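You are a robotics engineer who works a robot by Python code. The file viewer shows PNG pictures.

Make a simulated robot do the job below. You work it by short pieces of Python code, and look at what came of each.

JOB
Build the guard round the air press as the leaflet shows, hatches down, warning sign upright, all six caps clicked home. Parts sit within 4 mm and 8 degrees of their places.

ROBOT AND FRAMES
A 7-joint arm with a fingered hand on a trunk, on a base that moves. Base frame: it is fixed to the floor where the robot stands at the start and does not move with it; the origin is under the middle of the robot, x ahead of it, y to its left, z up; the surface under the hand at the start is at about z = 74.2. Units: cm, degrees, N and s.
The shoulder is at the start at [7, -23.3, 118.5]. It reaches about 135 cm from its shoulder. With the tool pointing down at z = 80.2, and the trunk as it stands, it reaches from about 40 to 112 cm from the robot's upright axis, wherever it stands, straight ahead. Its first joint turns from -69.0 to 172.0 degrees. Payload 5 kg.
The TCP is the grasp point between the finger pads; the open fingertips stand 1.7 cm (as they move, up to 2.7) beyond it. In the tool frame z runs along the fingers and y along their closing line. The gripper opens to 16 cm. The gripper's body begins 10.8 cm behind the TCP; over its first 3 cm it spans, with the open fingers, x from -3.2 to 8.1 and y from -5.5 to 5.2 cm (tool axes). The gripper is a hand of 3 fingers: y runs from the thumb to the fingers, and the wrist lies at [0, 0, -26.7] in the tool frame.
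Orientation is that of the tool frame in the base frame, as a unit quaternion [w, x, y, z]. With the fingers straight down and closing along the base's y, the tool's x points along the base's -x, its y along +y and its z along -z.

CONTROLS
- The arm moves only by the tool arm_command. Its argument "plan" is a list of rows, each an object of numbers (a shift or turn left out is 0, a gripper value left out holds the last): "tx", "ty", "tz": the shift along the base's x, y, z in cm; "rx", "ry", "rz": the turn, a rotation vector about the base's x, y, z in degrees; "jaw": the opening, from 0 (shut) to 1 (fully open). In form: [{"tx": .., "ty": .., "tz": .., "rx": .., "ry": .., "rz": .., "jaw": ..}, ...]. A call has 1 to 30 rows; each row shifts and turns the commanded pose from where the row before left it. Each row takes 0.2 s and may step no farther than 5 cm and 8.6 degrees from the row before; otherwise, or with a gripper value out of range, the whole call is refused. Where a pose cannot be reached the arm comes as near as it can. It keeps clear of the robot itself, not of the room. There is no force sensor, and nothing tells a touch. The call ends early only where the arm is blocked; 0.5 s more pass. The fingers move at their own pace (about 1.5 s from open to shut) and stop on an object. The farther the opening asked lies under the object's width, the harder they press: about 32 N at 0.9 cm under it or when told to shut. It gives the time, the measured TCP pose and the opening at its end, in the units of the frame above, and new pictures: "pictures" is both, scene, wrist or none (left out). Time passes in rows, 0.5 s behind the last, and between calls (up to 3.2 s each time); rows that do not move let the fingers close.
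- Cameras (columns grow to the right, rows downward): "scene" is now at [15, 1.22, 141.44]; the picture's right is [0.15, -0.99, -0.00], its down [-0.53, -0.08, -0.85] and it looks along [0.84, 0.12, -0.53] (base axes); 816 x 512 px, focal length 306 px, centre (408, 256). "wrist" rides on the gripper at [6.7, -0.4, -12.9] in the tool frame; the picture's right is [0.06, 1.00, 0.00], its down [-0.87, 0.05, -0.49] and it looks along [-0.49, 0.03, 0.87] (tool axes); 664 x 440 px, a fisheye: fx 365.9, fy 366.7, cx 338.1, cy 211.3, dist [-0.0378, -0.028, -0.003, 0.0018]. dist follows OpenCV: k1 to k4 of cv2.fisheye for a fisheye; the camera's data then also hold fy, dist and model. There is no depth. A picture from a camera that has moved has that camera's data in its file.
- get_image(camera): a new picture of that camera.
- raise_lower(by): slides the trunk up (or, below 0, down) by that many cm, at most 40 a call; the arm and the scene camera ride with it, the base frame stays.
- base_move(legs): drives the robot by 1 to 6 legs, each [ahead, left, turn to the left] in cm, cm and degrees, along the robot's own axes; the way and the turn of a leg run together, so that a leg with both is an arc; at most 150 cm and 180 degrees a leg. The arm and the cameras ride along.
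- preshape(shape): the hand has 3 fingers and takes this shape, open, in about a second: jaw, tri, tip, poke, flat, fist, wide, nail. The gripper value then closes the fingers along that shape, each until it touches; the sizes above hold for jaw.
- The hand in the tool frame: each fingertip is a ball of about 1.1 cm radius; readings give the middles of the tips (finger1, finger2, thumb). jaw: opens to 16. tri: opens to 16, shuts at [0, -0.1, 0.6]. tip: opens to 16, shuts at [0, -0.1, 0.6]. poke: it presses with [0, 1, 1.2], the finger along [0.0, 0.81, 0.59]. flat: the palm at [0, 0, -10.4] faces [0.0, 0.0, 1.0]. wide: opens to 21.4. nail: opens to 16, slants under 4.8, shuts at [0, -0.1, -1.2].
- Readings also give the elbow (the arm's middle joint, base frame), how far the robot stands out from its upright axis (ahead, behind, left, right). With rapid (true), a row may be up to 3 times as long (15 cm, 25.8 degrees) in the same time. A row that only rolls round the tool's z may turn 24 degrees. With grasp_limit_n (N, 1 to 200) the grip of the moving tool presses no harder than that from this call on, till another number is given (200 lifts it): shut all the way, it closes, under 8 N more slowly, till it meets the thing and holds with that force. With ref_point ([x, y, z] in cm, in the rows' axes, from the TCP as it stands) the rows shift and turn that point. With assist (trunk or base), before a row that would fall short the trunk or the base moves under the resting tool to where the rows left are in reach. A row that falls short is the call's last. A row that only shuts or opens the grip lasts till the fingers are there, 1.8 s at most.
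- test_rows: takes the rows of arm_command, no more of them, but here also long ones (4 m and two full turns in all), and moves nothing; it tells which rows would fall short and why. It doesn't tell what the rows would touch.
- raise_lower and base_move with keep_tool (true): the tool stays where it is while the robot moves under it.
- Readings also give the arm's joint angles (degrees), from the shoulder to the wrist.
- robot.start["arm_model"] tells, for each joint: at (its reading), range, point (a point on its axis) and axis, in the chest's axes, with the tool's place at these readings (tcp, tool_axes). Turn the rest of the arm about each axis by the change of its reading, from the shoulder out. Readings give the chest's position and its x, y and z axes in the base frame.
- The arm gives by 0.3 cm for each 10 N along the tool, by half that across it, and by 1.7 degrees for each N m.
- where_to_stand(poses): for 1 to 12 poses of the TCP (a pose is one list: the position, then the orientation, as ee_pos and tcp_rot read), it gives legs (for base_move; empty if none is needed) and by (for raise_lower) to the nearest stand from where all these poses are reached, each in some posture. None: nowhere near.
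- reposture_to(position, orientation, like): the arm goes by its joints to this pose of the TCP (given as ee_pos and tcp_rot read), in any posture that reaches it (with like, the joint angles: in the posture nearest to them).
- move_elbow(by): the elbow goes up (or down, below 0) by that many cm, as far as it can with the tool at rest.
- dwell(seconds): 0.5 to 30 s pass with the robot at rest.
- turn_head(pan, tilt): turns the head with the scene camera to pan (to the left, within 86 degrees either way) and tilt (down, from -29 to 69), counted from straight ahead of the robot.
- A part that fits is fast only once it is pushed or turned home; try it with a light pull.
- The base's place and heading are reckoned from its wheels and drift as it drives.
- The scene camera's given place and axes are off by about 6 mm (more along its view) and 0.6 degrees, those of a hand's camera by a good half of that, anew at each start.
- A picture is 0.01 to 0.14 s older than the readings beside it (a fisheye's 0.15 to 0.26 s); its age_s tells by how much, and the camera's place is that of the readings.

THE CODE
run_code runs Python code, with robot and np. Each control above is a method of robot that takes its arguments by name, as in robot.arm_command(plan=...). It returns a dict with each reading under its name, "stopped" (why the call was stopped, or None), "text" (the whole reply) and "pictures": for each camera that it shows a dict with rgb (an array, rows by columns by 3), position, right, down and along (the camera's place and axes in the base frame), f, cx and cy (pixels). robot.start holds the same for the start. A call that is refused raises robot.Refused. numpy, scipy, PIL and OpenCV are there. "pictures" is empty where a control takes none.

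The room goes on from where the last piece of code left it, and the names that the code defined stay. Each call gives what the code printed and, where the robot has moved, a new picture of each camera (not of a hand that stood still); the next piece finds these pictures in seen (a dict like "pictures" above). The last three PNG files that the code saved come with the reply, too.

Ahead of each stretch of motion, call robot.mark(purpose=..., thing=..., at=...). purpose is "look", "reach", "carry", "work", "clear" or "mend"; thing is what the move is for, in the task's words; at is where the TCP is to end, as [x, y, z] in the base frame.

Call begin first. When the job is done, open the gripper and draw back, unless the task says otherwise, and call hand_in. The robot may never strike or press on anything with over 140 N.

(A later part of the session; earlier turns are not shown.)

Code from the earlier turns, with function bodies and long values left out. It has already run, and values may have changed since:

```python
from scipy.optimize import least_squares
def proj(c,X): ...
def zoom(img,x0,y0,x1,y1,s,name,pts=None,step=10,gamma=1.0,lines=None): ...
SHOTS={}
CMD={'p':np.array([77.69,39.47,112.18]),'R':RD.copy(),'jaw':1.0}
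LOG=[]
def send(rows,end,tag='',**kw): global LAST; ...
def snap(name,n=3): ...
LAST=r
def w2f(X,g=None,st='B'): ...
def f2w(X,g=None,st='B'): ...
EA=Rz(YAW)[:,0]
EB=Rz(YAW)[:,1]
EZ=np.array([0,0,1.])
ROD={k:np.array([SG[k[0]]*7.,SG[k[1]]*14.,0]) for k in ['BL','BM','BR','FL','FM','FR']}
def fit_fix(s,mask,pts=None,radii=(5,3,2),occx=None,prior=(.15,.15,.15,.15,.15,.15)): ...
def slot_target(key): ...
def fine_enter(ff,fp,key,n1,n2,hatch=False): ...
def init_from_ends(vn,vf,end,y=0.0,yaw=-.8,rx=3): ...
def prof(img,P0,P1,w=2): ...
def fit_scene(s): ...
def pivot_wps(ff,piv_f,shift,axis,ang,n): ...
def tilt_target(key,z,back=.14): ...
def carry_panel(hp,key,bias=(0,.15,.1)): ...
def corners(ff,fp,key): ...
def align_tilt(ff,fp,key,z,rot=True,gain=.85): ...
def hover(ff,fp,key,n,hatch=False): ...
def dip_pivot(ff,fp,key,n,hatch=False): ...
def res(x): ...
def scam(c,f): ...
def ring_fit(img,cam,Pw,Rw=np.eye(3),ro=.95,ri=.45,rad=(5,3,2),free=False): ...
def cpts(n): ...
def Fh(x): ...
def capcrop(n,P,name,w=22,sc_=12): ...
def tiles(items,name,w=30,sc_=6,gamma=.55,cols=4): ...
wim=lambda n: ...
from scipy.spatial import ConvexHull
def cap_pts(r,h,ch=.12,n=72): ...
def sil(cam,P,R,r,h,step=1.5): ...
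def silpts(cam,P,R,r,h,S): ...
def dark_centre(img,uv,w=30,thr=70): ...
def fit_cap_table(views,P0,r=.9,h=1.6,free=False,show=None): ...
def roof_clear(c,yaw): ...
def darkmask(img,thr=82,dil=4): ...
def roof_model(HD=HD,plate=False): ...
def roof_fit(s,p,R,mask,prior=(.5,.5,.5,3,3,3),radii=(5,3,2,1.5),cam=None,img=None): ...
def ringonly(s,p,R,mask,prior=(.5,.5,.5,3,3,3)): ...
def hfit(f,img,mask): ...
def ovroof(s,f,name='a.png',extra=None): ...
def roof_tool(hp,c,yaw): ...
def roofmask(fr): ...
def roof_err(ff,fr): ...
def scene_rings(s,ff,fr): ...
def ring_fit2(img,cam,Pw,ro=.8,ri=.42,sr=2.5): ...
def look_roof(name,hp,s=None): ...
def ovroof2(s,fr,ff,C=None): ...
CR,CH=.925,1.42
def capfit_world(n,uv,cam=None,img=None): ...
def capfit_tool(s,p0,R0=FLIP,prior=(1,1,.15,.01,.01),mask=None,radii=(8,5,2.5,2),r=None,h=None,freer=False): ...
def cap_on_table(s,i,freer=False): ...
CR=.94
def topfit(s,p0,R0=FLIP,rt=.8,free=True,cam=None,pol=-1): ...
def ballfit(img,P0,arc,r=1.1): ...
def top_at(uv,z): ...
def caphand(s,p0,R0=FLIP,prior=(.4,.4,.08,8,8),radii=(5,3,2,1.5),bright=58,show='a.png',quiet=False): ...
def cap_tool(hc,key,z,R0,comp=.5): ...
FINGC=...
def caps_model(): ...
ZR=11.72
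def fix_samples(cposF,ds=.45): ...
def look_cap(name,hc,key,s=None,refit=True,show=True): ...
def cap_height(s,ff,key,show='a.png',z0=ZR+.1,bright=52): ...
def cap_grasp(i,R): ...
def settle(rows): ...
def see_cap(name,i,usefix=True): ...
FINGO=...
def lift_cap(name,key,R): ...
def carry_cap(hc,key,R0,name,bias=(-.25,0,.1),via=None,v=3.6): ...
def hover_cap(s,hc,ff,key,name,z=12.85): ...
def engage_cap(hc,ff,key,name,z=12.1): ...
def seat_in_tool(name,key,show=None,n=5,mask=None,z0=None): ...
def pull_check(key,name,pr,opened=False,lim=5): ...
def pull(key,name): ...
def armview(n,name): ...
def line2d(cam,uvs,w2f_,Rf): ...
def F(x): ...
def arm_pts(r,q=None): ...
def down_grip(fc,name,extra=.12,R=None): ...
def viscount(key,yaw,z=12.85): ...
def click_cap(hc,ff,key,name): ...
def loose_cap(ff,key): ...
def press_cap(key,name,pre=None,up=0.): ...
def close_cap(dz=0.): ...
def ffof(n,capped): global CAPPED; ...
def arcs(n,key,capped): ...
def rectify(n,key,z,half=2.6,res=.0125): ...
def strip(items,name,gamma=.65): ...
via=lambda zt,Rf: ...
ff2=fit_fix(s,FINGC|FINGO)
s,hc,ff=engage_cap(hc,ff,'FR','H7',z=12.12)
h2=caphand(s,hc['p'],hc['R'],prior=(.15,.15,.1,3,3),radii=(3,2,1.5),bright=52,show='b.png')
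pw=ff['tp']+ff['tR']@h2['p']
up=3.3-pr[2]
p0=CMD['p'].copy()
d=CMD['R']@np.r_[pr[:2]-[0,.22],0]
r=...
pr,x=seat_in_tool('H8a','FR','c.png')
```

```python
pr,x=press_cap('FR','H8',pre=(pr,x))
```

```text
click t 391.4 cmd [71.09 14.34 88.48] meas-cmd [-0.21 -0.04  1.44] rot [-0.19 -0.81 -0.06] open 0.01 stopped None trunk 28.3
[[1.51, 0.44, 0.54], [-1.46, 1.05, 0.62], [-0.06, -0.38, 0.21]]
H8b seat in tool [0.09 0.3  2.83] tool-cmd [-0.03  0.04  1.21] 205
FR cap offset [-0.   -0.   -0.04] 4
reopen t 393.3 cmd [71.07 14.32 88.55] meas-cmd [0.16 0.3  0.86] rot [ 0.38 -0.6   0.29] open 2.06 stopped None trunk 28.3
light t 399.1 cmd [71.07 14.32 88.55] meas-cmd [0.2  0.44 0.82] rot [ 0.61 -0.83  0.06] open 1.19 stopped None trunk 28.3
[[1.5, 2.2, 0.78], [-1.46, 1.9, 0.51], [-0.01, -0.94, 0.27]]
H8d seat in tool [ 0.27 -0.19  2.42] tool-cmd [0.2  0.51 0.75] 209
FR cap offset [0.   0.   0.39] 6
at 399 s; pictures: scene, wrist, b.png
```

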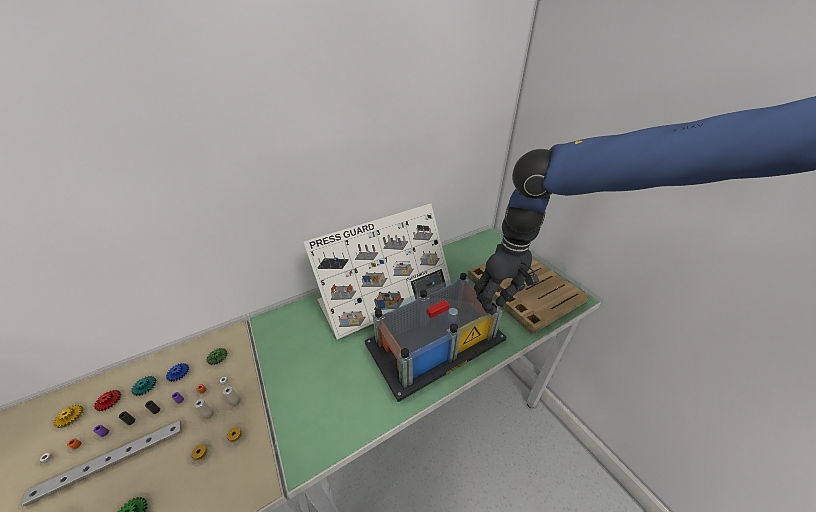

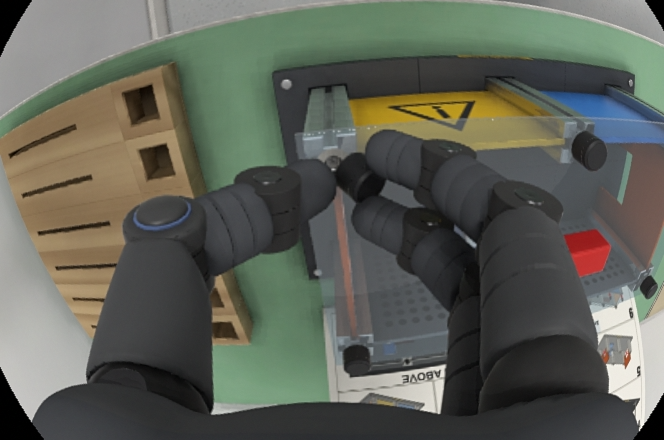

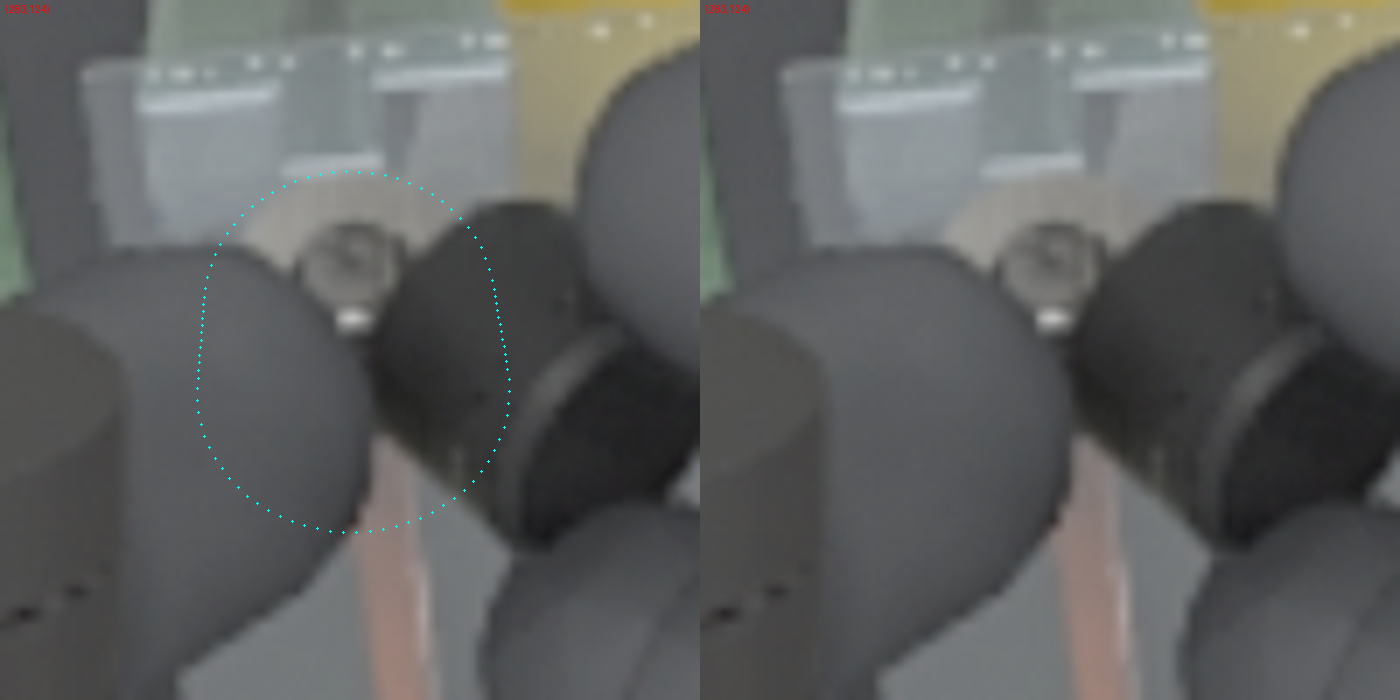

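```python
s=snap('H9',7)
tiles([(SHOTS['H8b']['wrist']['rgb'],345,178,'press'),(s['wrist']['rgb'],350,178,'now')],'a.png',w=55,sc_=7,cols=2,gamma=.55)
for t,p,R_,r in LOG[-4:]:
    print(t,r['t'],np.round(p,2),np.round(np.array(r['ee_pos'])-p,2),r['opening'],r['fingertips'])
zoom(s['scene']['rgb'],455,265,535,335,12,'b.png')
ff=fit_fix(s,FINGC|FINGO)
for t in LAST['fingertips']: print(w2f(ff['tp']+ff['tR']@np.array(t))-ROD['FR']-[0,0,ZR])
print(ff['tR'].T@EA,ff['tR'].T@EB,ff['tR'].T@EZ)
```

```text
loose 389.1 [71.09 14.34 89.92] [-0.23  0.13  0.23] 2.23 [[1.48, 2.12, 0.6], [-1.51, 2.23, 0.6], [0.05, -2.31, 0.51]]
click 391.4 [71.09 14.34 88.48] [-0.21 -0.04  1.44] 0.01 [[1.51, 0.44, 0.54], [-1.46, 1.05, 0.62], [-0.06, -0.38, 0.21]]
reopen 393.3 [71.07 14.32 88.55] [0.16 0.3  0.86] 2.06 [[1.52, 2.37, 0.77], [-1.45, 2.08, 0.64], [0.02, -2.09, 0.46]]
light 399.1 [71.07 14.32 88.55] [0.2  0.44 0.82] 1.19 [[1.5, 2.2, 0.78], [-1.46, 1.9, 0.51], [-0.01, -0.94, 0.27]]
[-0.87  2.53  1.67]
[1.99 1.72 2.02]
[ 0.07 -0.83  2.13]
[-0.99  0.17  0.03] [0.17 0.99 0.02] [-0.03  0.03 -1.  ]
at 399 s; pictures: a.png, b.png
```

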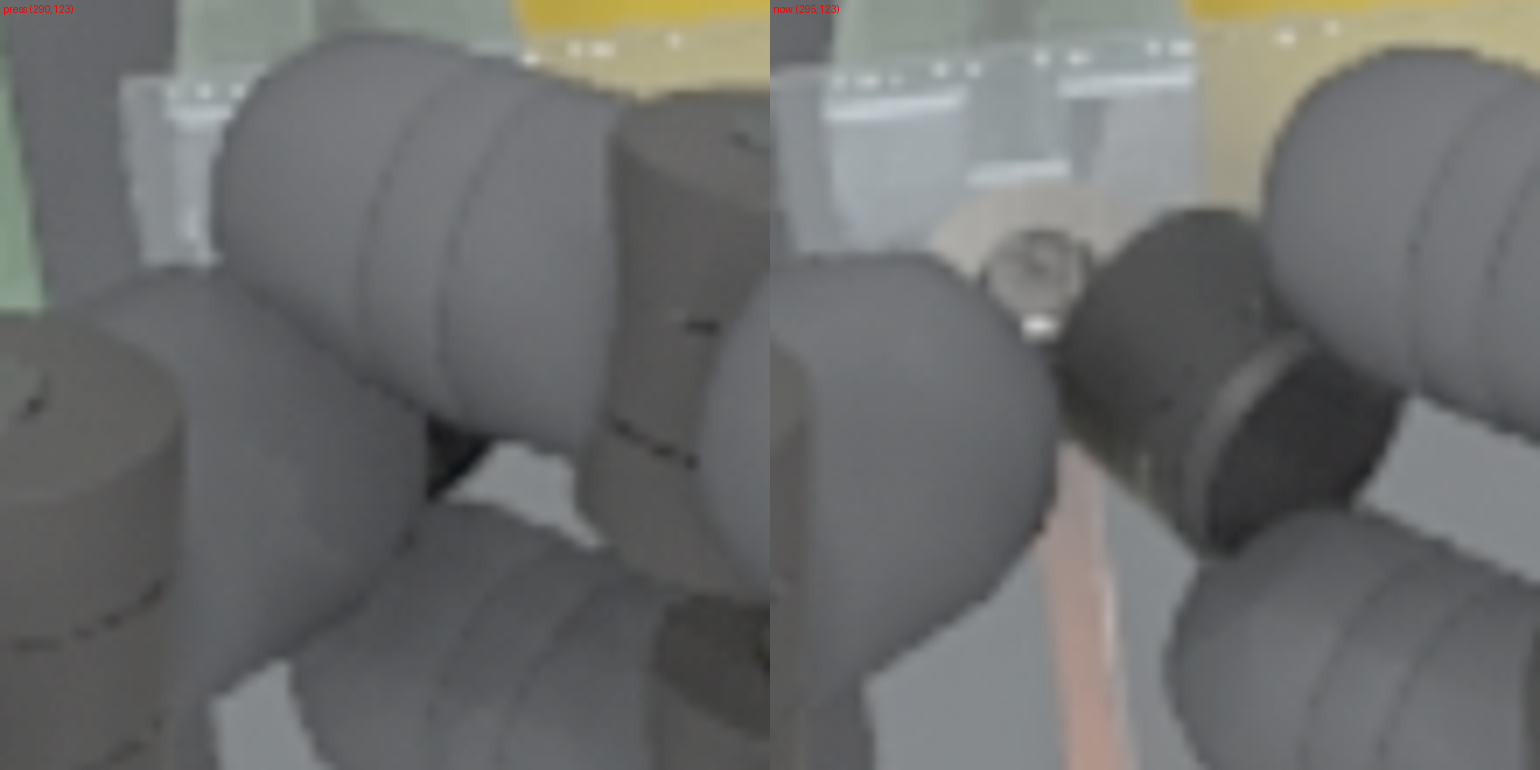

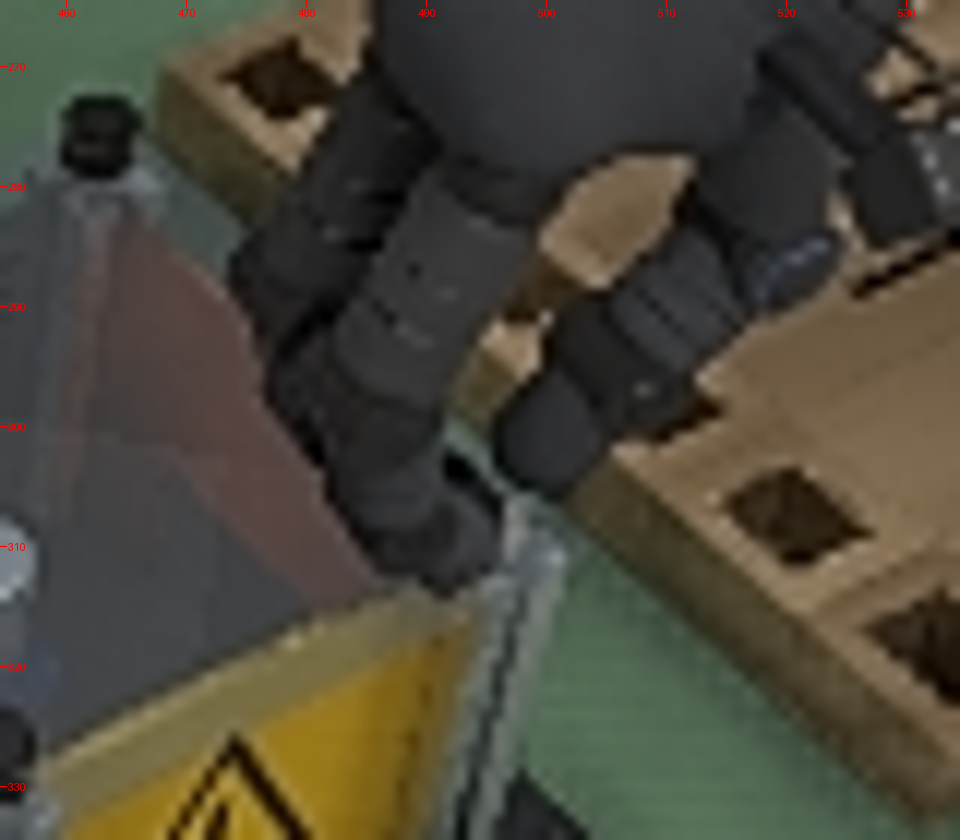

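```python
s=snap('H9',12)
img=s['wrist']['rgb'].astype(float);g=(255*np.clip(img/170,0,1)**.6).astype(np.uint8)
zoom(g,320,140,400,215,14,'a.png')
```

```text
at 399 s; pictures: a.png
```

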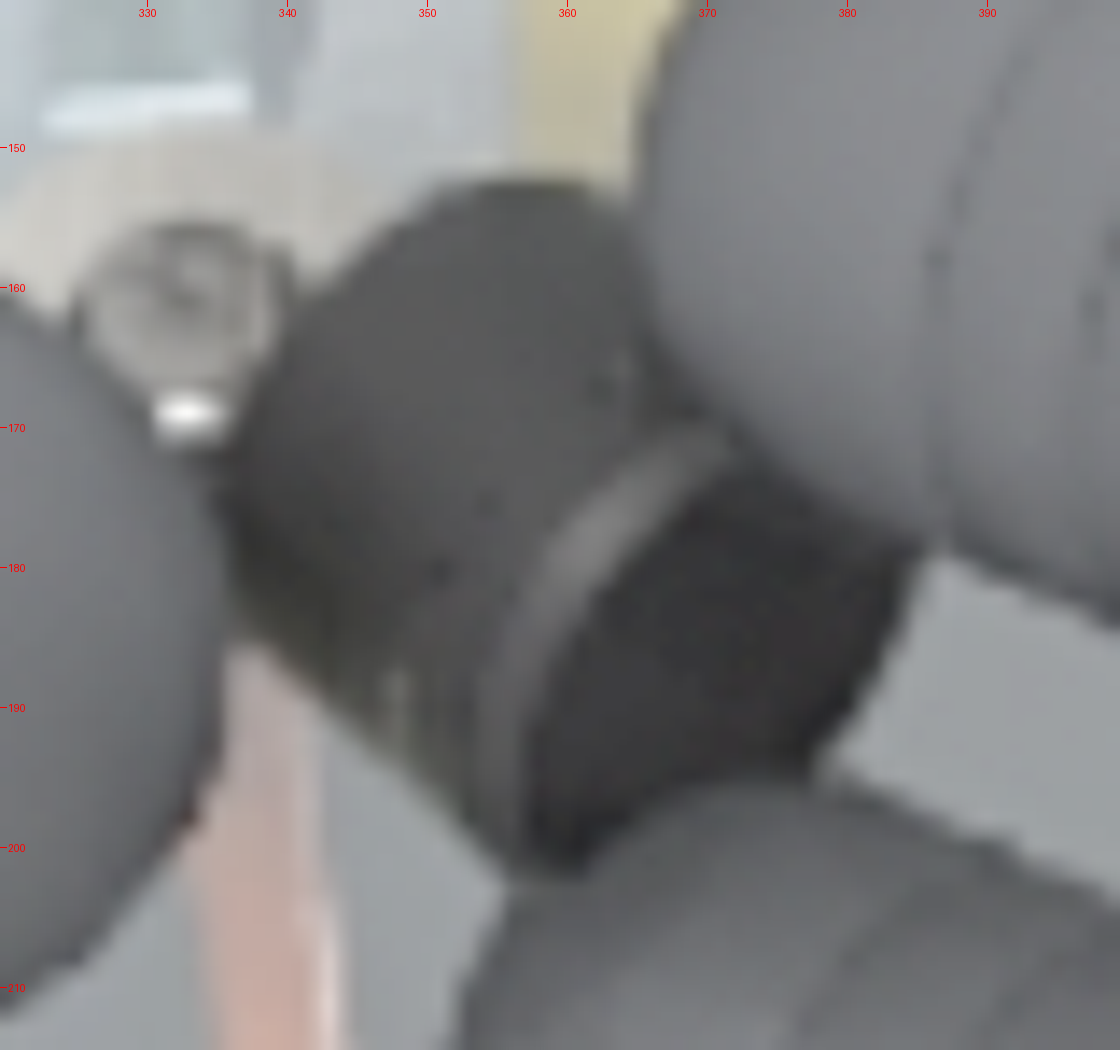

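```python
ff=fit_fix(s,FINGC|FINGO);c=ff['cam']
SILP=np.array([(336,172),(339,165),(342,160),(346,156),(351,152.6),(357,152),(363,153.5),(338,185),(343,190),(349,195),(355,201.5),(359,202.5),(385.5,179),(383.5,185),(380.5,191),(377.8,194)])
TOPP=np.array([(357,198),(357.5,191),(360,185),(364,179),(368,174.5),(372,172.5)])
FR_=np.c_[EA,EB,EZ];O_=f2w(ROD['FR']+[0,0,ZR])
def cpose(x):
    n=np.array([np.sin(x[3])*np.cos(x[4]),np.sin(x[3])*np.sin(x[4]),np.cos(x[3])]);u=np.cross([0,0,1],n);u/=np.linalg.norm(u)
    R=np.c_[u,np.cross(n,u),n];return x[:3]-n*CH/2,R
def pdist(Q,poly):
    a=poly;b=np.roll(poly,-1,0);d=b-a;t=np.clip(((Q[:,None]-a)*d).sum(2)/(d*d).sum(1),0,1);e=Q[:,None]-(a+t[...,None]*d);D=np.linalg.norm(e,axis=2);i=D.argmin(1);k=np.arange(len(Q))
    return D[k,i]*np.sign(d[i,0]*e[k,i,1]-d[i,1]*e[k,i,0])
th=np.linspace(0,2*np.pi,90,endpoint=False)
def outl(x,c):
    p,R=cpose(x);uv=proj(c,O_+(p+cap_pts(CR,CH)@R.T)@FR_.T);tp=proj(c,O_+(p+np.c_[.77*np.cos(th),.77*np.sin(th),CH+0*th]@R.T)@FR_.T)
    return uv[ConvexHull(uv).vertices],tp
def res(x):
    h,tp=outl(x,c);return np.r_[pdist(SILP,h),pdist(TOPP,tp)*.7]
for z0 in (.8,1.2,1.6):
    o=least_squares(res,[.5,1.2,z0,.9,1.2]);xc=o.x;print(xc[:3],np.degrees(xc[3:]),np.std(o.fun),np.sqrt(np.diag(np.linalg.inv(o.jac.T@o.jac)))*.5)
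p,R=cpose(xc);X_=p+cap_pts(CR,CH)@R.T;print('foot',p,'n',R[:,2],'low',X_[X_[:,2].argmin()],'high',X_[X_[:,2].argmax()])
def sdcap(q,p,R):
    l=(q-p)@R;dr=np.hypot(l[0],l[1])-CR;dz=max(-l[2],l[2]-CH);return (np.hypot(max(dr,0),max(dz,0))+min(max(dr,dz),0)),l
for t in LAST['fingertips']:
    q=(ff['tp']+ff['tR']@np.array(t)-O_)@FR_;print(q,sdcap(q,p,R))
for z in (0,.3,.6,.8): print(z,sdcap(np.array([0,0,z]),p,R))
h,tp=outl(xc,c);zoom(g,310,135,400,215,12,'a.png',lines=[np.vstack([h,h[:1]]),np.vstack([tp,tp[:1]])],pts=proj(c,[O_,O_+.8*EZ]))
```

```text
[0.44 1.22 0.88] [35.87 64.91] 0.3617379220197107 [0.04 0.01 0.08 0.01 0.03]
[0.44 1.22 0.88] [35.87 64.91] 0.3617378803744989 [0.04 0.01 0.08 0.01 0.03]
[0.44 1.22 0.88] [35.87 64.91] 0.36173791842929576 [0.04 0.01 0.08 0.01 0.03]
foot [0.26 0.85 0.31] n [0.25 0.53 0.81] low [ 0.59  1.54 -0.24] high [0.34 1.   1.94]
[-0.87  2.53  1.67] (np.float64(0.8505995132293692), array([ 1.74, -0.05,  1.71]))
[1.99 1.72 2.02] (np.float64(0.9013747499114888), array([-1.19, -0.23,  2.28]))
[ 0.07 -0.83  2.13] (np.float64(1.48896427245018), array([-0.54,  2.37,  0.54]))
0 (np.float64(0.7634023963311701), array([-0.12,  0.53, -0.76]))
0.3 (np.float64(0.5203101826933024), array([-0.12,  0.71, -0.52]))
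0.6 (np.float64(0.2772179690554348), array([-0.12,  0.88, -0.28]))
0.8 (np.float64(0.13415105343674466), array([-0.12,  1.  , -0.12]))
at 399 s; pictures: a.png
```

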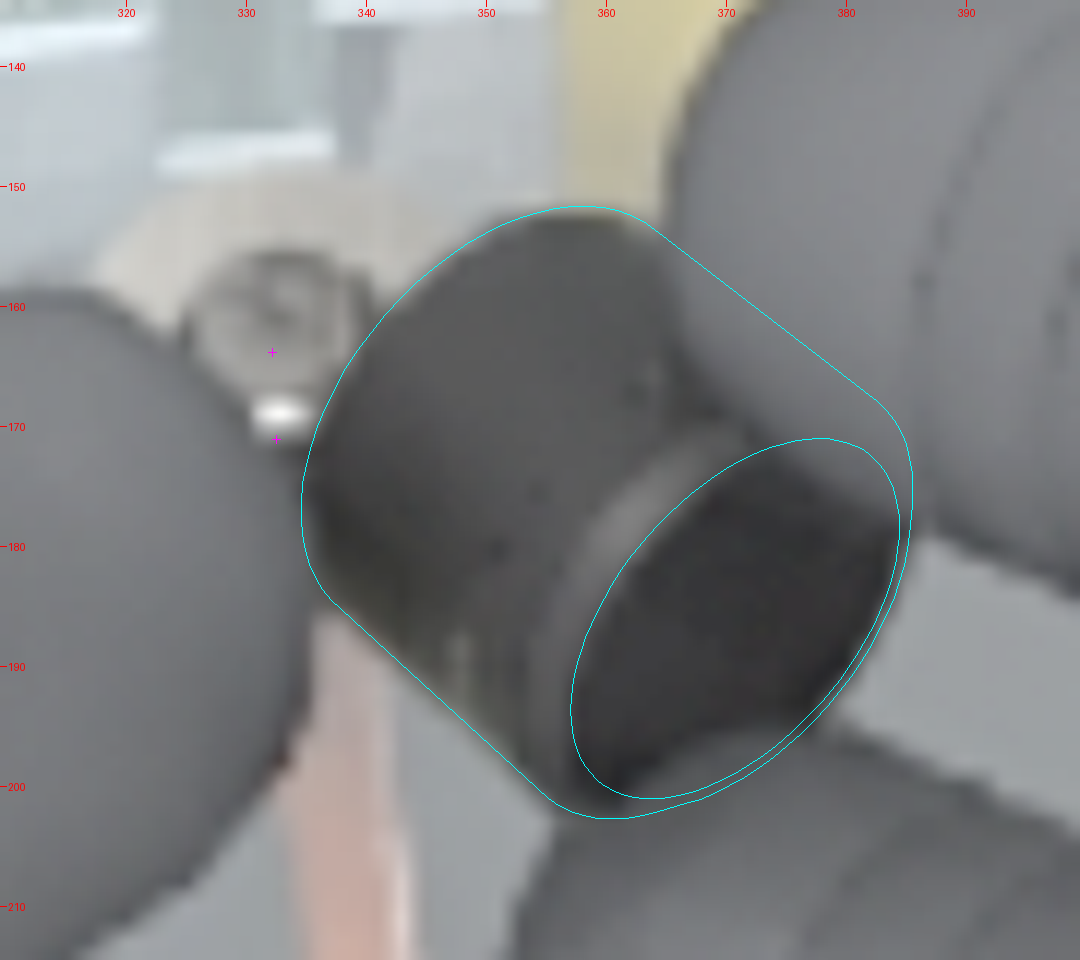

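```python
p0=CMD['p'].copy()
robot.mark(purpose='mend',thing='cap',at=list(p0+1.15*EZ))
r=send([dict(jaw=2.0/16,tz=.1),dict(tz=.12),dict(tz=.13),dict(tz=.15),dict(tz=.15),dict(tz=.2),dict(tz=.3),dict(tx=0.)],dict(p=p0+1.15*EZ,jaw=2.0/16),'ease',grasp_limit_n=10);print(r['fingertips'])
s=snap('H10',10);img=s['wrist']['rgb'].astype(float);g=(255*np.clip(img/170,0,1)**.6).astype(np.uint8)
zoom(g,310,130,400,215,12,'a.png')
```

```text
ease t 401.0 cmd [71.07 14.32 89.7 ] meas-cmd [-0.19 -0.14  0.24] rot [-0.07 -0.47 -0.06] open 2.02 stopped None trunk 28.3
[[1.5, 1.94, 0.58], [-1.52, 2.01, 0.6], [0.05, -2.22, 0.49]]
at 401 s; pictures: scene, wrist, a.png
```

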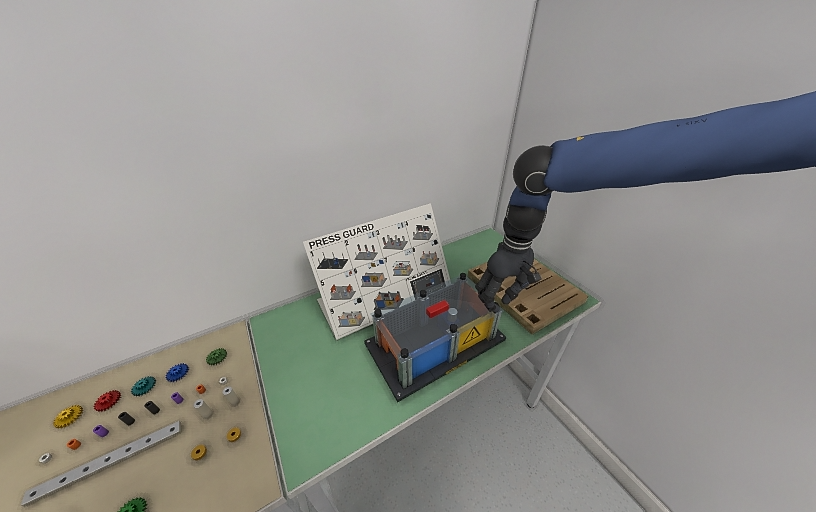

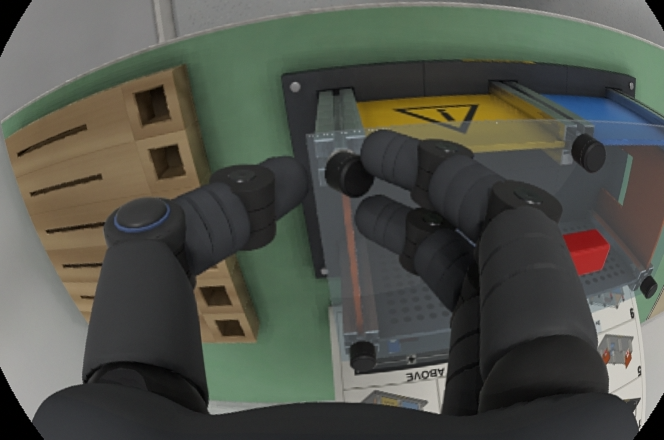

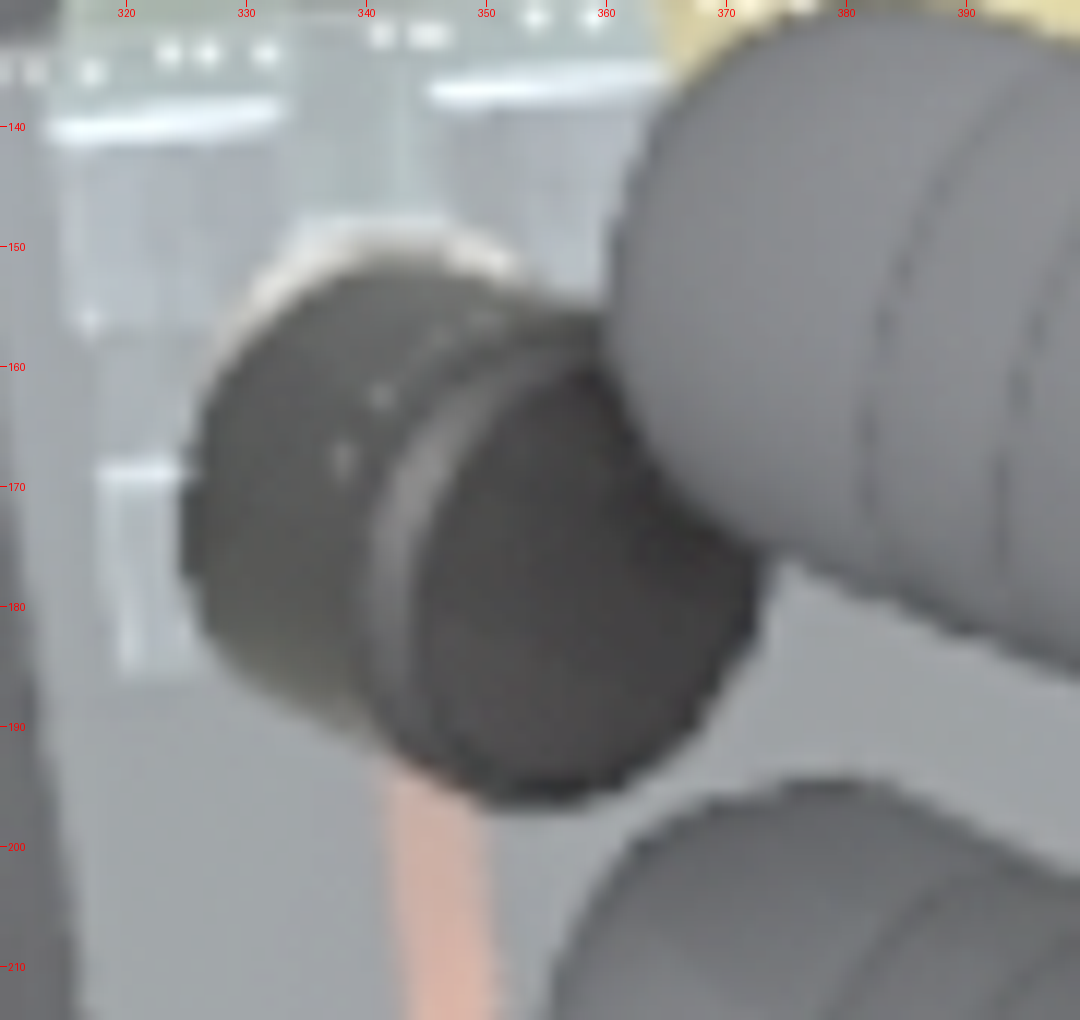

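```python
ff=fit_fix(s,FINGC|FINGO);c=ff['cam']
SILP=np.array([(355,155),(348,152.3),(342,151),(336,153),(330,158),(326,165),(324.5,173),(326,181),(329,186),(335,190),(342,193.5),(348,196.5),(355,197.3),(362,195),(368,190),(372.5,183),(374,177)])
TOPP=np.array([(346,189),(344,181),(345,173),(349,166),(355,161.3)])
def fitc(x0):
    o=least_squares(res,x0);xc=o.x;print(xc[:3],np.degrees(xc[3:]),np.std(o.fun),np.sqrt(np.diag(np.linalg.inv(o.jac.T@o.jac)))*.5)
    p,R=cpose(xc);X_=p+cap_pts(CR,CH)@R.T;print('foot',p,'n',R[:,2],'low',X_[X_[:,2].argmin()],'high',X_[X_[:,2].argmax()])
    for t in LAST['fingertips']:
        q=(ff['tp']+ff['tR']@np.array(t)-O_)@FR_;print(q,sdcap(q,p,R))
    for z in (0,.3,.6,.8): print(z,sdcap(np.array([0,0,z]),p,R))
    h,tp=outl(xc,c);zoom(g,310,135,400,215,12,'a.png',lines=[np.vstack([h,h[:1]]),np.vstack([tp,tp[:1]])],pts=proj(c,[O_,O_+.8*EZ]));return xc
xc=fitc([.1,.4,1.1,.45,1.4])
zoom(s['scene']['rgb'],465,280,525,330,16,'b.png',gamma=.7)
```

```text
[0.04 0.32 0.99] [ 31.23 101.42] 0.23475739773105203 [0.04 0.01 0.08 0.02 0.03]
foot [ 0.11 -0.04  0.38] n [-0.1   0.51  0.86] low [-0.05  0.75 -0.11] high [ 0.1  -0.01  2.02]
[-1.3   1.85  2.43] (np.float64(1.4765344149337731), array([ 1.01, -0.76,  2.86]))
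[1.69 1.4  2.5 ] (np.float64(1.3117707069664717), array([-1.83,  0.15,  2.38]))
[-0.59 -2.5   2.48] (np.float64(2.308061312297061), array([1.17, 3.03, 0.62]))
0 (np.float64(0.29355152247816296), array([ 0.1 , -0.25, -0.29]))
0.3 (np.float64(0.03702027978265656), array([ 0.1 , -0.1 , -0.04]))
0.6 (np.float64(-0.21951096291284986), array([0.1 , 0.06, 0.22]))
0.8 (np.float64(-0.39053179137652083), array([0.1 , 0.16, 0.39]))
at 401 s; pictures: a.png, b.png
```

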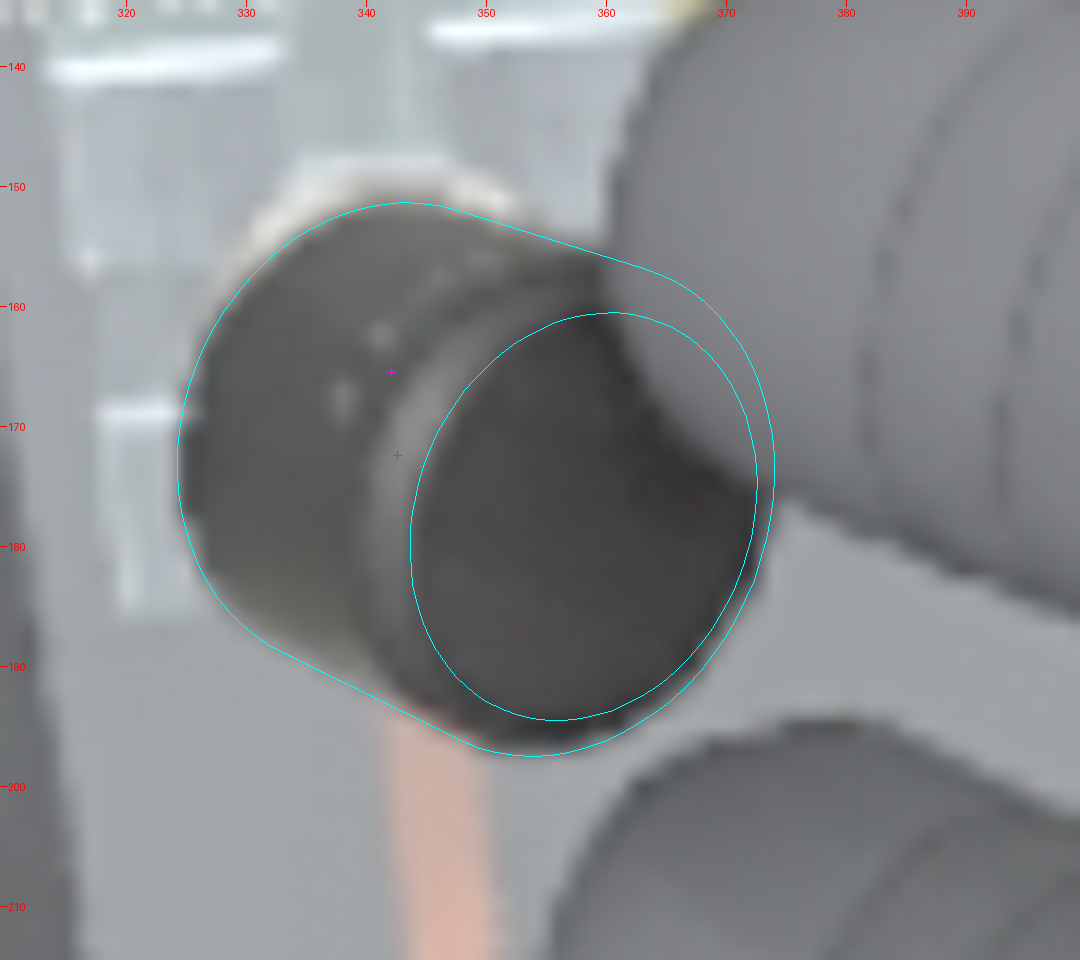

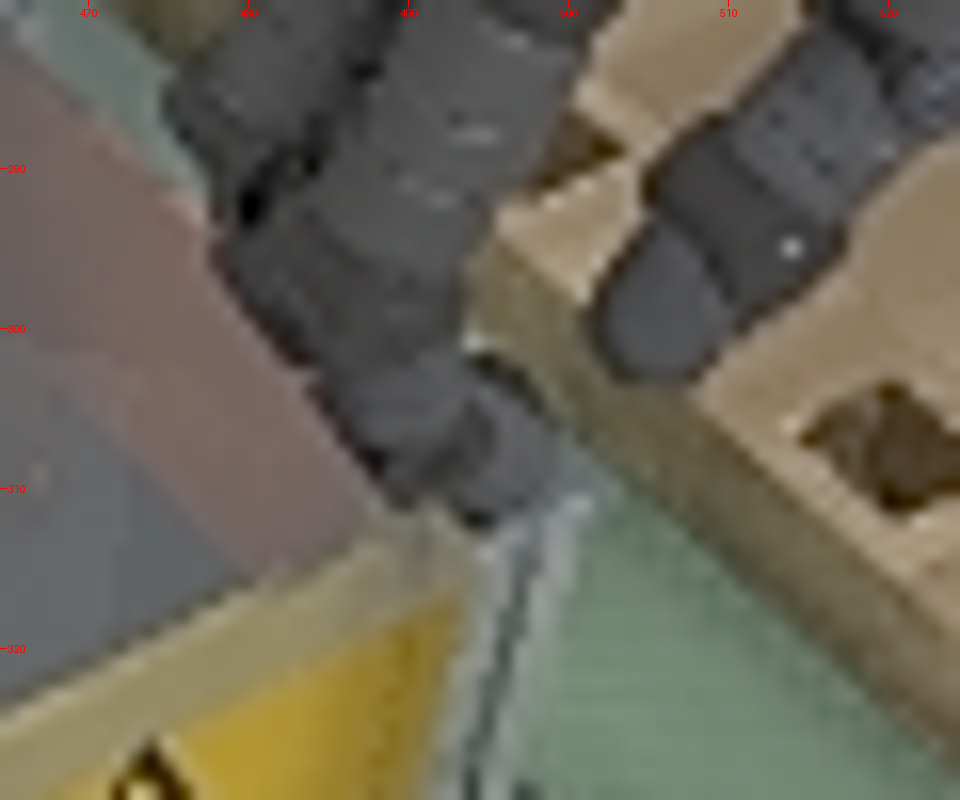

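```python
for t,p,R_,r in LOG:
    if t in('click','press','press2','click2') and r['t']>230: print(t,r['t'],np.round(p,2),np.round(np.array(r['ee_pos'])-p,2),r['opening'],r['fingertips'])
ks=[k for k in SHOTS if k.endswith('b') and k[0] in 'BCDEFGH'];print(ks)
ks=ks[-6:]
for k in ks:
    f_=fit_fix(SHOTS[k],FINGC|FINGO);P_=np.array([(f2w(ROD[q]+[0,0,ZR])-f_['tp'])@f_['tR'] for q in ('BR','BM','BL','FL','FM','FR')]);i=np.linalg.norm(P_,axis=1).argmin();print(k,i,P_[i],f_['tp']-SHOTS[k]['cmd'][0],SHOTS[k]['read']['fingertips'])
tiles([(SHOTS[k]['wrist']['rgb'],345,178,k) for k in ks],'a.png',w=50,sc_=5,cols=3,gamma=.55)
```

```text
press 268.4 [85.55 16.61 88.32] [-0.11  0.18  0.48] 1.0 [[1.51, 1.33, 0.55], [-1.48, 1.41, 0.51], [0.06, -1.48, 0.39]]
click 272.8 [85.55 16.61 88.62] [-0.07  0.21  1.32] 0.0 [[1.46, 0.78, 0.58], [-1.54, 0.86, 0.69], [-0.06, -0.37, 0.32]]
click 291.8 [83.43 29.98 88.68] [-0.07  0.19  1.16] 0.01 [[1.51, 0.83, 0.53], [-1.5, 0.87, 0.64], [0.09, -0.55, 0.25]]
click 324.3 [80.96 44.24 88.51] [-0.13  0.03  1.47] 0.0 [[1.56, 0.82, 0.61], [-1.54, 0.68, 0.57], [-0.04, -0.59, 0.35]]
click 342.9 [67.17 42.   88.43] [-0.11  0.19  1.29] 0.02 [[1.47, 0.7, 0.59], [-1.49, 0.79, 0.7], [-0.01, -1.08, 0.41]]
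click 365.6 [69.18 28.28 88.59] [-0.09  0.03  1.1 ] 0.0 [[1.5, 0.78, 0.59], [-1.49, 0.84, 0.6], [0.02, -1.04, 0.49]]
click 391.4 [71.09 14.34 88.48] [-0.21 -0.04  1.44] 0.01 [[1.51, 0.44, 0.54], [-1.46, 1.05, 0.62], [-0.06, -0.38, 0.21]]
['D6b', 'E6b', 'F6b', 'G8b', 'H8b']
D6b 1 [0.06 0.3  2.91] [-0.11  0.27  1.09] [[1.51, 0.83, 0.53], [-1.5, 0.87, 0.64], [0.09, -0.55, 0.25]]
E6b 2 [0.04 0.08 2.89] [0.09 0.11 1.25] [[1.56, 0.82, 0.61], [-1.54, 0.68, 0.57], [-0.04, -0.59, 0.35]]
F6b 3 [0.04 0.09 2.89] [0.04 0.28 1.32] [[1.47, 0.7, 0.59], [-1.49, 0.79, 0.7], [-0.01, -1.08, 0.41]]
G8b 4 [0.07 0.17 2.81] [-0.04  0.07  1.08] [[1.5, 0.78, 0.59], [-1.49, 0.84, 0.6], [0.02, -1.04, 0.49]]
H8b 5 [0.09 0.3  2.83] [-0.03  0.04  1.21] [[1.51, 0.44, 0.54], [-1.46, 1.05, 0.62], [-0.06, -0.38, 0.21]]
at 401 s; pictures: a.png
```

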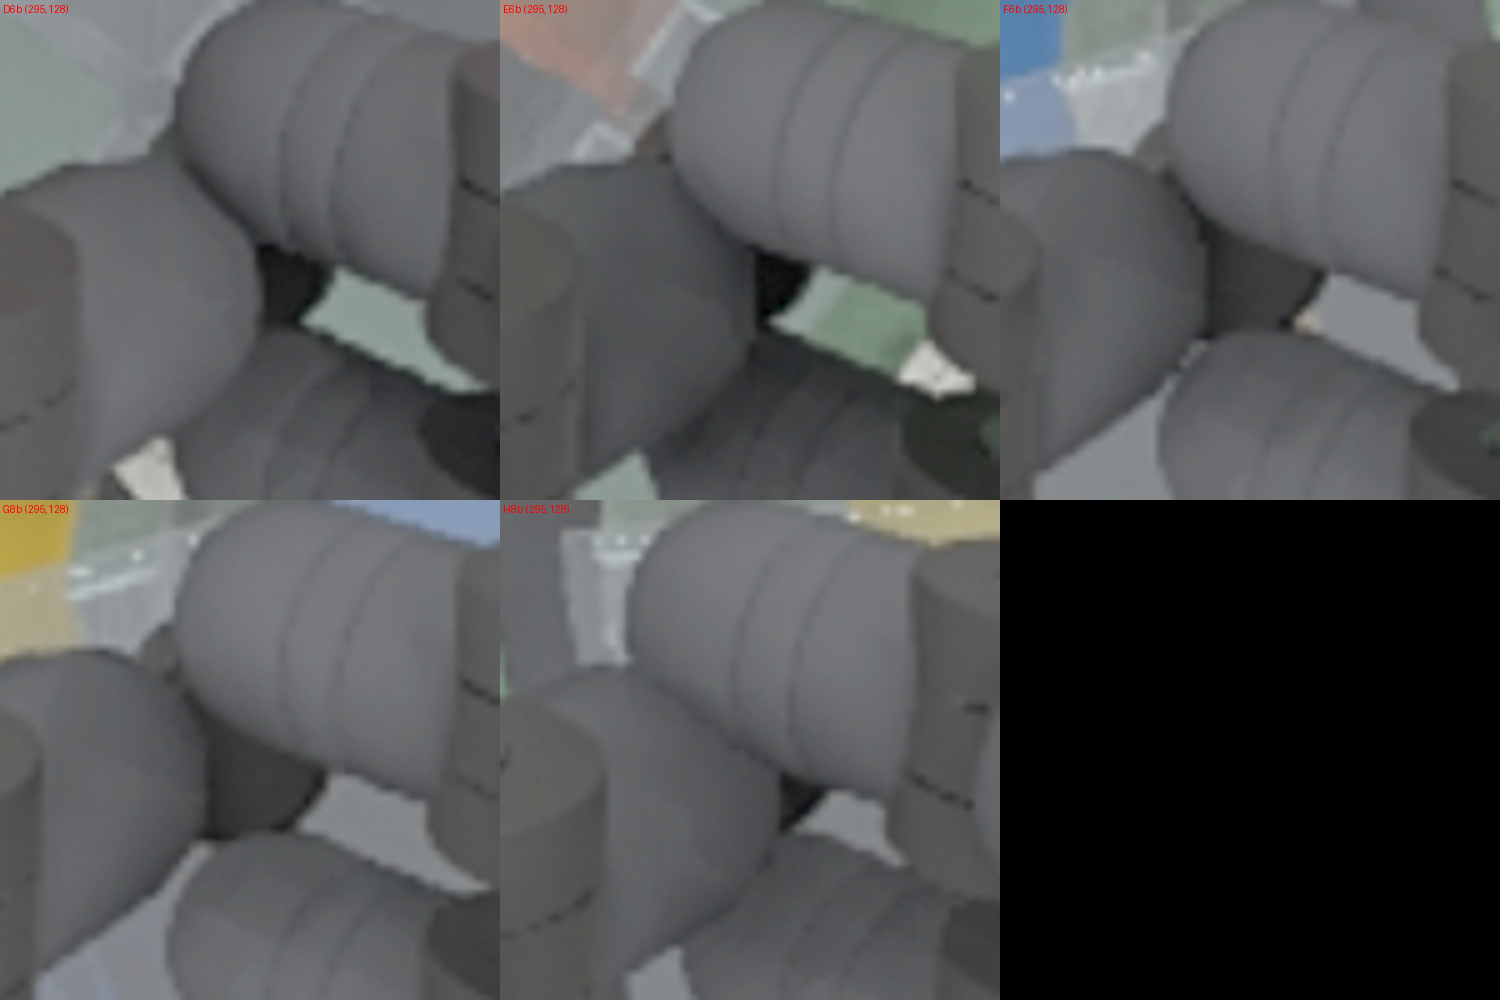

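```python
print([k for k in SHOTS if k[0] in 'CDEFGH'])
names=('BR','BM','BL','FL','FM','FR')
for k in [k for k in SHOTS if k[0] in 'CDEFGH' and k[-1] in 'ae']:
    f_=fit_fix(SHOTS[k],FINGC|FINGO);P_=np.array([(f2w(ROD[q]+[0,0,ZR])-f_['tp'])@f_['tR'] for q in names]);i=np.linalg.norm(P_,axis=1).argmin();print(k,P_[i],end=' ');cap_height(SHOTS[k],f_,names[i],None)
```

```text
['C0', 'C1', 'C2', 'C3', 'C4', 'C5', 'C6', 'C7', 'C8', 'C9', 'C10', 'C11', 'C12', 'C13', 'C14', 'C15', 'C16', 'C17', 'C18', 'D0', 'D1', 'D2', 'D3', 'D4', 'D5', 'D6a', 'D6b', 'D6c', 'D6d', 'D6e', 'D7d', 'D7e', 'E0', 'E1', 'E2', 'E3', 'E4', 'E5', 'E6a', 'E6b', 'E6d', 'E6e', 'F0', 'F1', 'F2', 'F3', 'F4', 'F5', 'F6a', 'F6b', 'F6d', 'F6e', 'G0', 'G1', 'G1d', 'G2', 'G3', 'G3d', 'G4', 'G5', 'G6', 'G7', 'G8a', 'G8b', 'G8d', 'G8e', 'H0', 'H1', 'H2', 'H3', 'H4', 'H5', 'H6a', 'H6x', 'H7', 'H8a', 'H8b', 'H8d', 'H9', 'H10']
D6a [-0.04  0.51  3.09] BM cap offset [ 0.04 -0.02  0.11] 69
D6e [-0.19  0.43  2.81] BM cap offset [0.01 0.   0.04] 44
D7e [0.06 0.21 2.91] BM cap offset [ 0.02 -0.01  0.05] 31
E6a [0.05 0.13 2.79] BL cap offset [ 0.04 -0.    0.1 ] 96
E6e [-0.07  0.19  2.86] BL cap offset [0.04 0.   0.05] 24
F6a [-0.01  0.24  3.14] FL cap offset [0.03 0.03 0.18] 74
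F6e [-0.03  0.34  2.82] FL cap offset [0.03 0.04 0.15] 38
G8a [0.02 0.15 3.01] FM cap offset [ 0.   -0.05  0.15] 89
G8e [0.03 0.27 2.91] FM cap offset [ 0.   -0.    0.11] 27
H6a [-0.04  0.21  3.1 ] FR cap offset [-0.    0.04  0.94] 49
H8a [0.02 0.2  3.3 ] FR cap offset [ 0.03 -0.04  0.12] 94
at 401 s; pictures: none, as the robot has not moved
```

```python
pr=(O_-ff['tp'])@ff['tR'];print(pr)
p0=CMD['p'].copy();d=CMD['R']@np.r_[pr[:2]-[0,.1],0];d[2]=0;dz=-(pr[2]-2.0);print(d,dz)
robot.mark(purpose='mend',thing='cap',at=list(p0+d+dz*EZ))
r=send([dict(jaw=3.2/16),dict(tx=d[0],ty=d[1],tz=dz*.25),dict(tz=dz*.3),dict(tz=dz*.25),dict(tz=dz*.2),dict(tx=0.)],dict(p=p0+d+dz*EZ,jaw=3.2/16),'beside',grasp_limit_n=10);print(r['fingertips'])
s=snap('H11',8);img=s['wrist']['rgb'].astype(float);g=(255*np.clip(img/170,0,1)**.6).astype(np.uint8)
ff=fit_fix(s,FINGC|FINGO);c=ff['cam'];print((O_-ff['tp'])@ff['tR']);p,R=cpose(xc)
for t in LAST['fingertips']:
    q=(ff['tp']+ff['tR']@np.array(t)-O_)@FR_;print(q,sdcap(q,p,R))
h,tp=outl(xc,c);zoom(g,280,120,410,240,8,'a.png',lines=[np.vstack([h,h[:1]]),np.vstack([tp,tp[:1]])])
```

```text
[-0.03  0.29  3.02]
[0.04 0.19 0.  ] -1.0243289691019108
beside t 402.5 cmd [71.12 14.52 88.67] meas-cmd [-0.2   0.13  0.21] rot [-0.07 -0.36  0.06] open 3.18 stopped None trunk 28.3
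[[1.51, 2.63, 0.56], [-1.52, 2.68, 0.64], [0.0, -2.81, 0.45]]
[-0.01  0.04  2.07]
[-1.1   2.79  1.52] (np.float64(1.5988569266969743), array([ 0.62, -1.99,  2.54]))
[1.9  2.32 1.52] (np.float64(1.6335775619455062), array([-2.22, -1.09,  1.99]))
[-0.54 -2.83  1.57] (np.float64(2.167570159916853), array([ 1.19,  2.84, -0.33]))
at 403 s; pictures: scene, wrist, a.png
```

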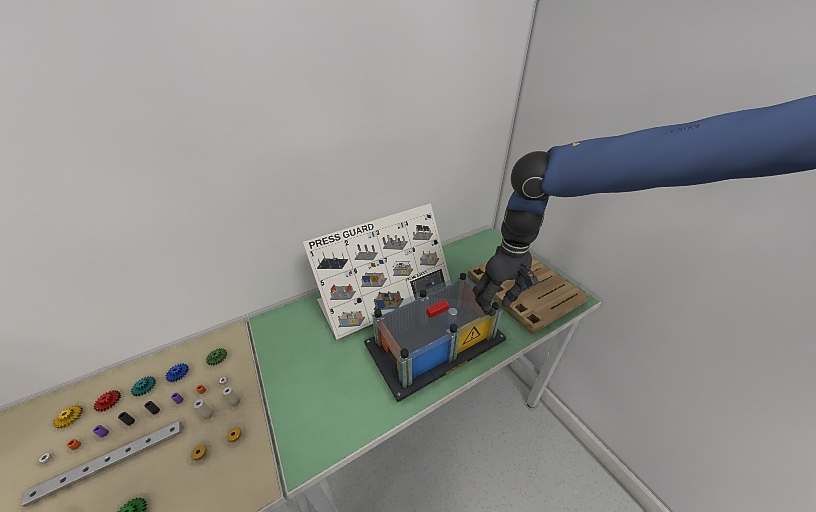

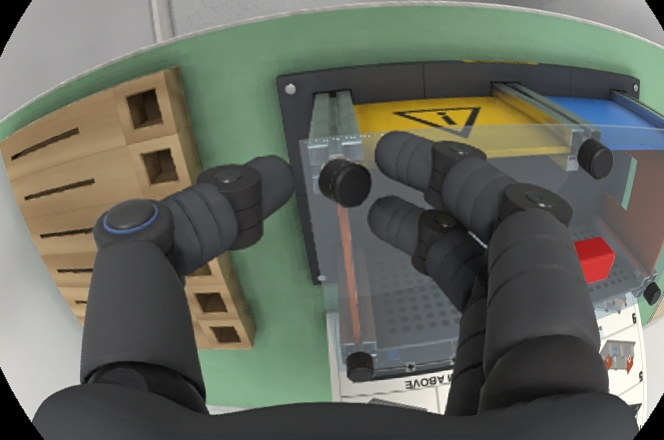

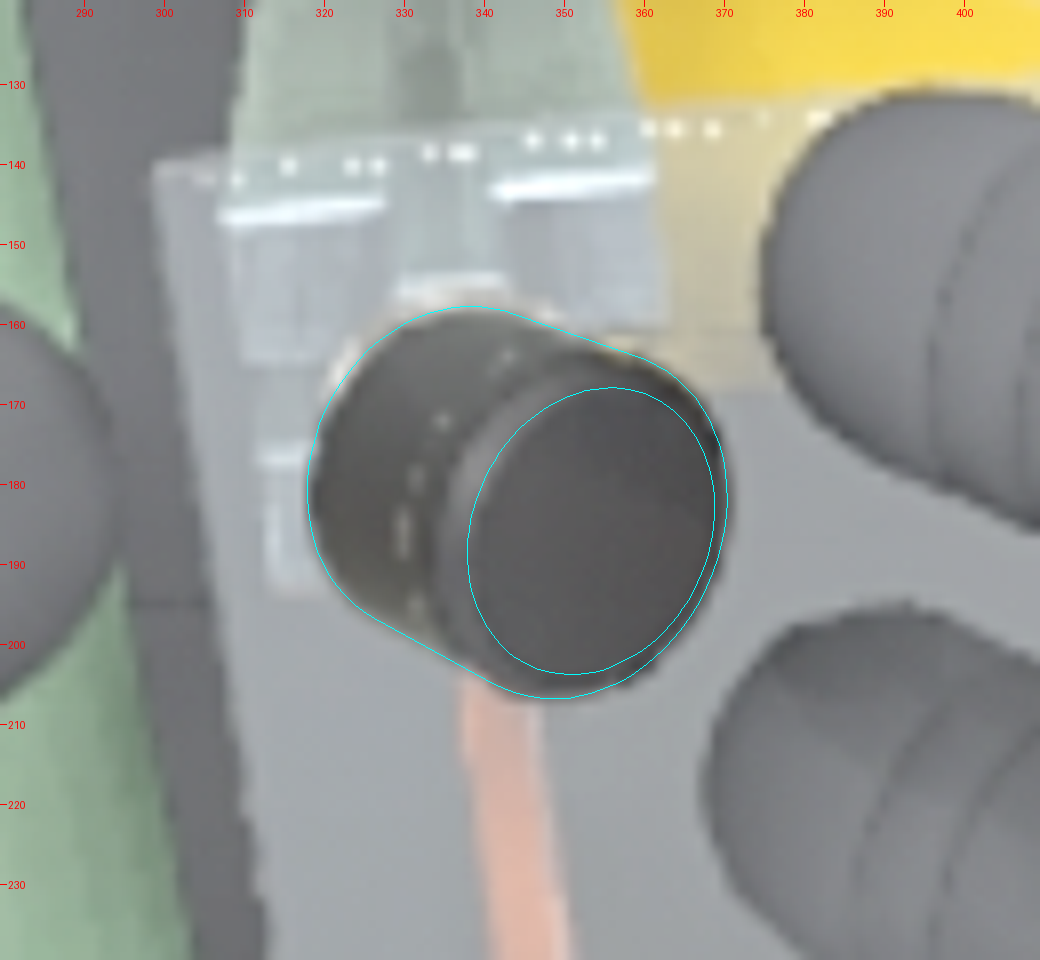

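```python
p0=CMD['p'].copy();d=CMD['R']@np.r_[0.03,-.5,0];d[2]=0;d[2]=-.08
robot.mark(purpose='mend',thing='cap',at=list(p0+d))
r=send([dict(jaw=1.9/16,tx=d[0]*.1,ty=d[1]*.1,tz=d[2])]+[dict(tx=d[0]*.18,ty=d[1]*.18)]*5+[dict(tx=0.)],dict(p=p0+d,jaw=1.9/16),'right',grasp_limit_n=5);print(r['fingertips'])
s=snap('H12',8);img=s['wrist']['rgb'].astype(float);g=(255*np.clip(img/170,0,1)**.6).astype(np.uint8)
ff=fit_fix(s,FINGC|FINGO);c=ff['cam'];print((O_-ff['tp'])@ff['tR'])
x0=np.array([0,0,.12+CH/2,1e-3,0]);p,R=cpose(x0)
for t in LAST['fingertips']:
    q=(ff['tp']+ff['tR']@np.array(t)-O_)@FR_;print(q,sdcap(q,p,R))
h,tp=outl(x0,c);zoom(g,290,120,410,240,8,'a.png',lines=[np.vstack([h,h[:1]]),np.vstack([tp,tp[:1]])])
```

```text
right t 404.5 cmd [71.07 14.02 88.59] meas-cmd [-0.01  0.17  0.28] rot [ 0.05 -0.36  0.06] open 1.82 stopped None trunk 28.3
[[1.46, 2.03, 0.56], [-1.5, 1.97, 0.72], [-0.02, -2.25, 0.49]]
[0.06 0.52 1.92]
[-1.16  1.71  1.35] (np.float64(1.1265482949949535), array([1.71, 1.16, 1.23]))
[1.75 1.15 1.27] (np.float64(1.1510337983330574), array([ 1.15, -1.75,  1.15]))
[-0.44 -2.76  1.38] (np.float64(1.8552066791971695), array([-2.76,  0.44,  1.26]))
at 405 s; pictures: scene, wrist, a.png
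```

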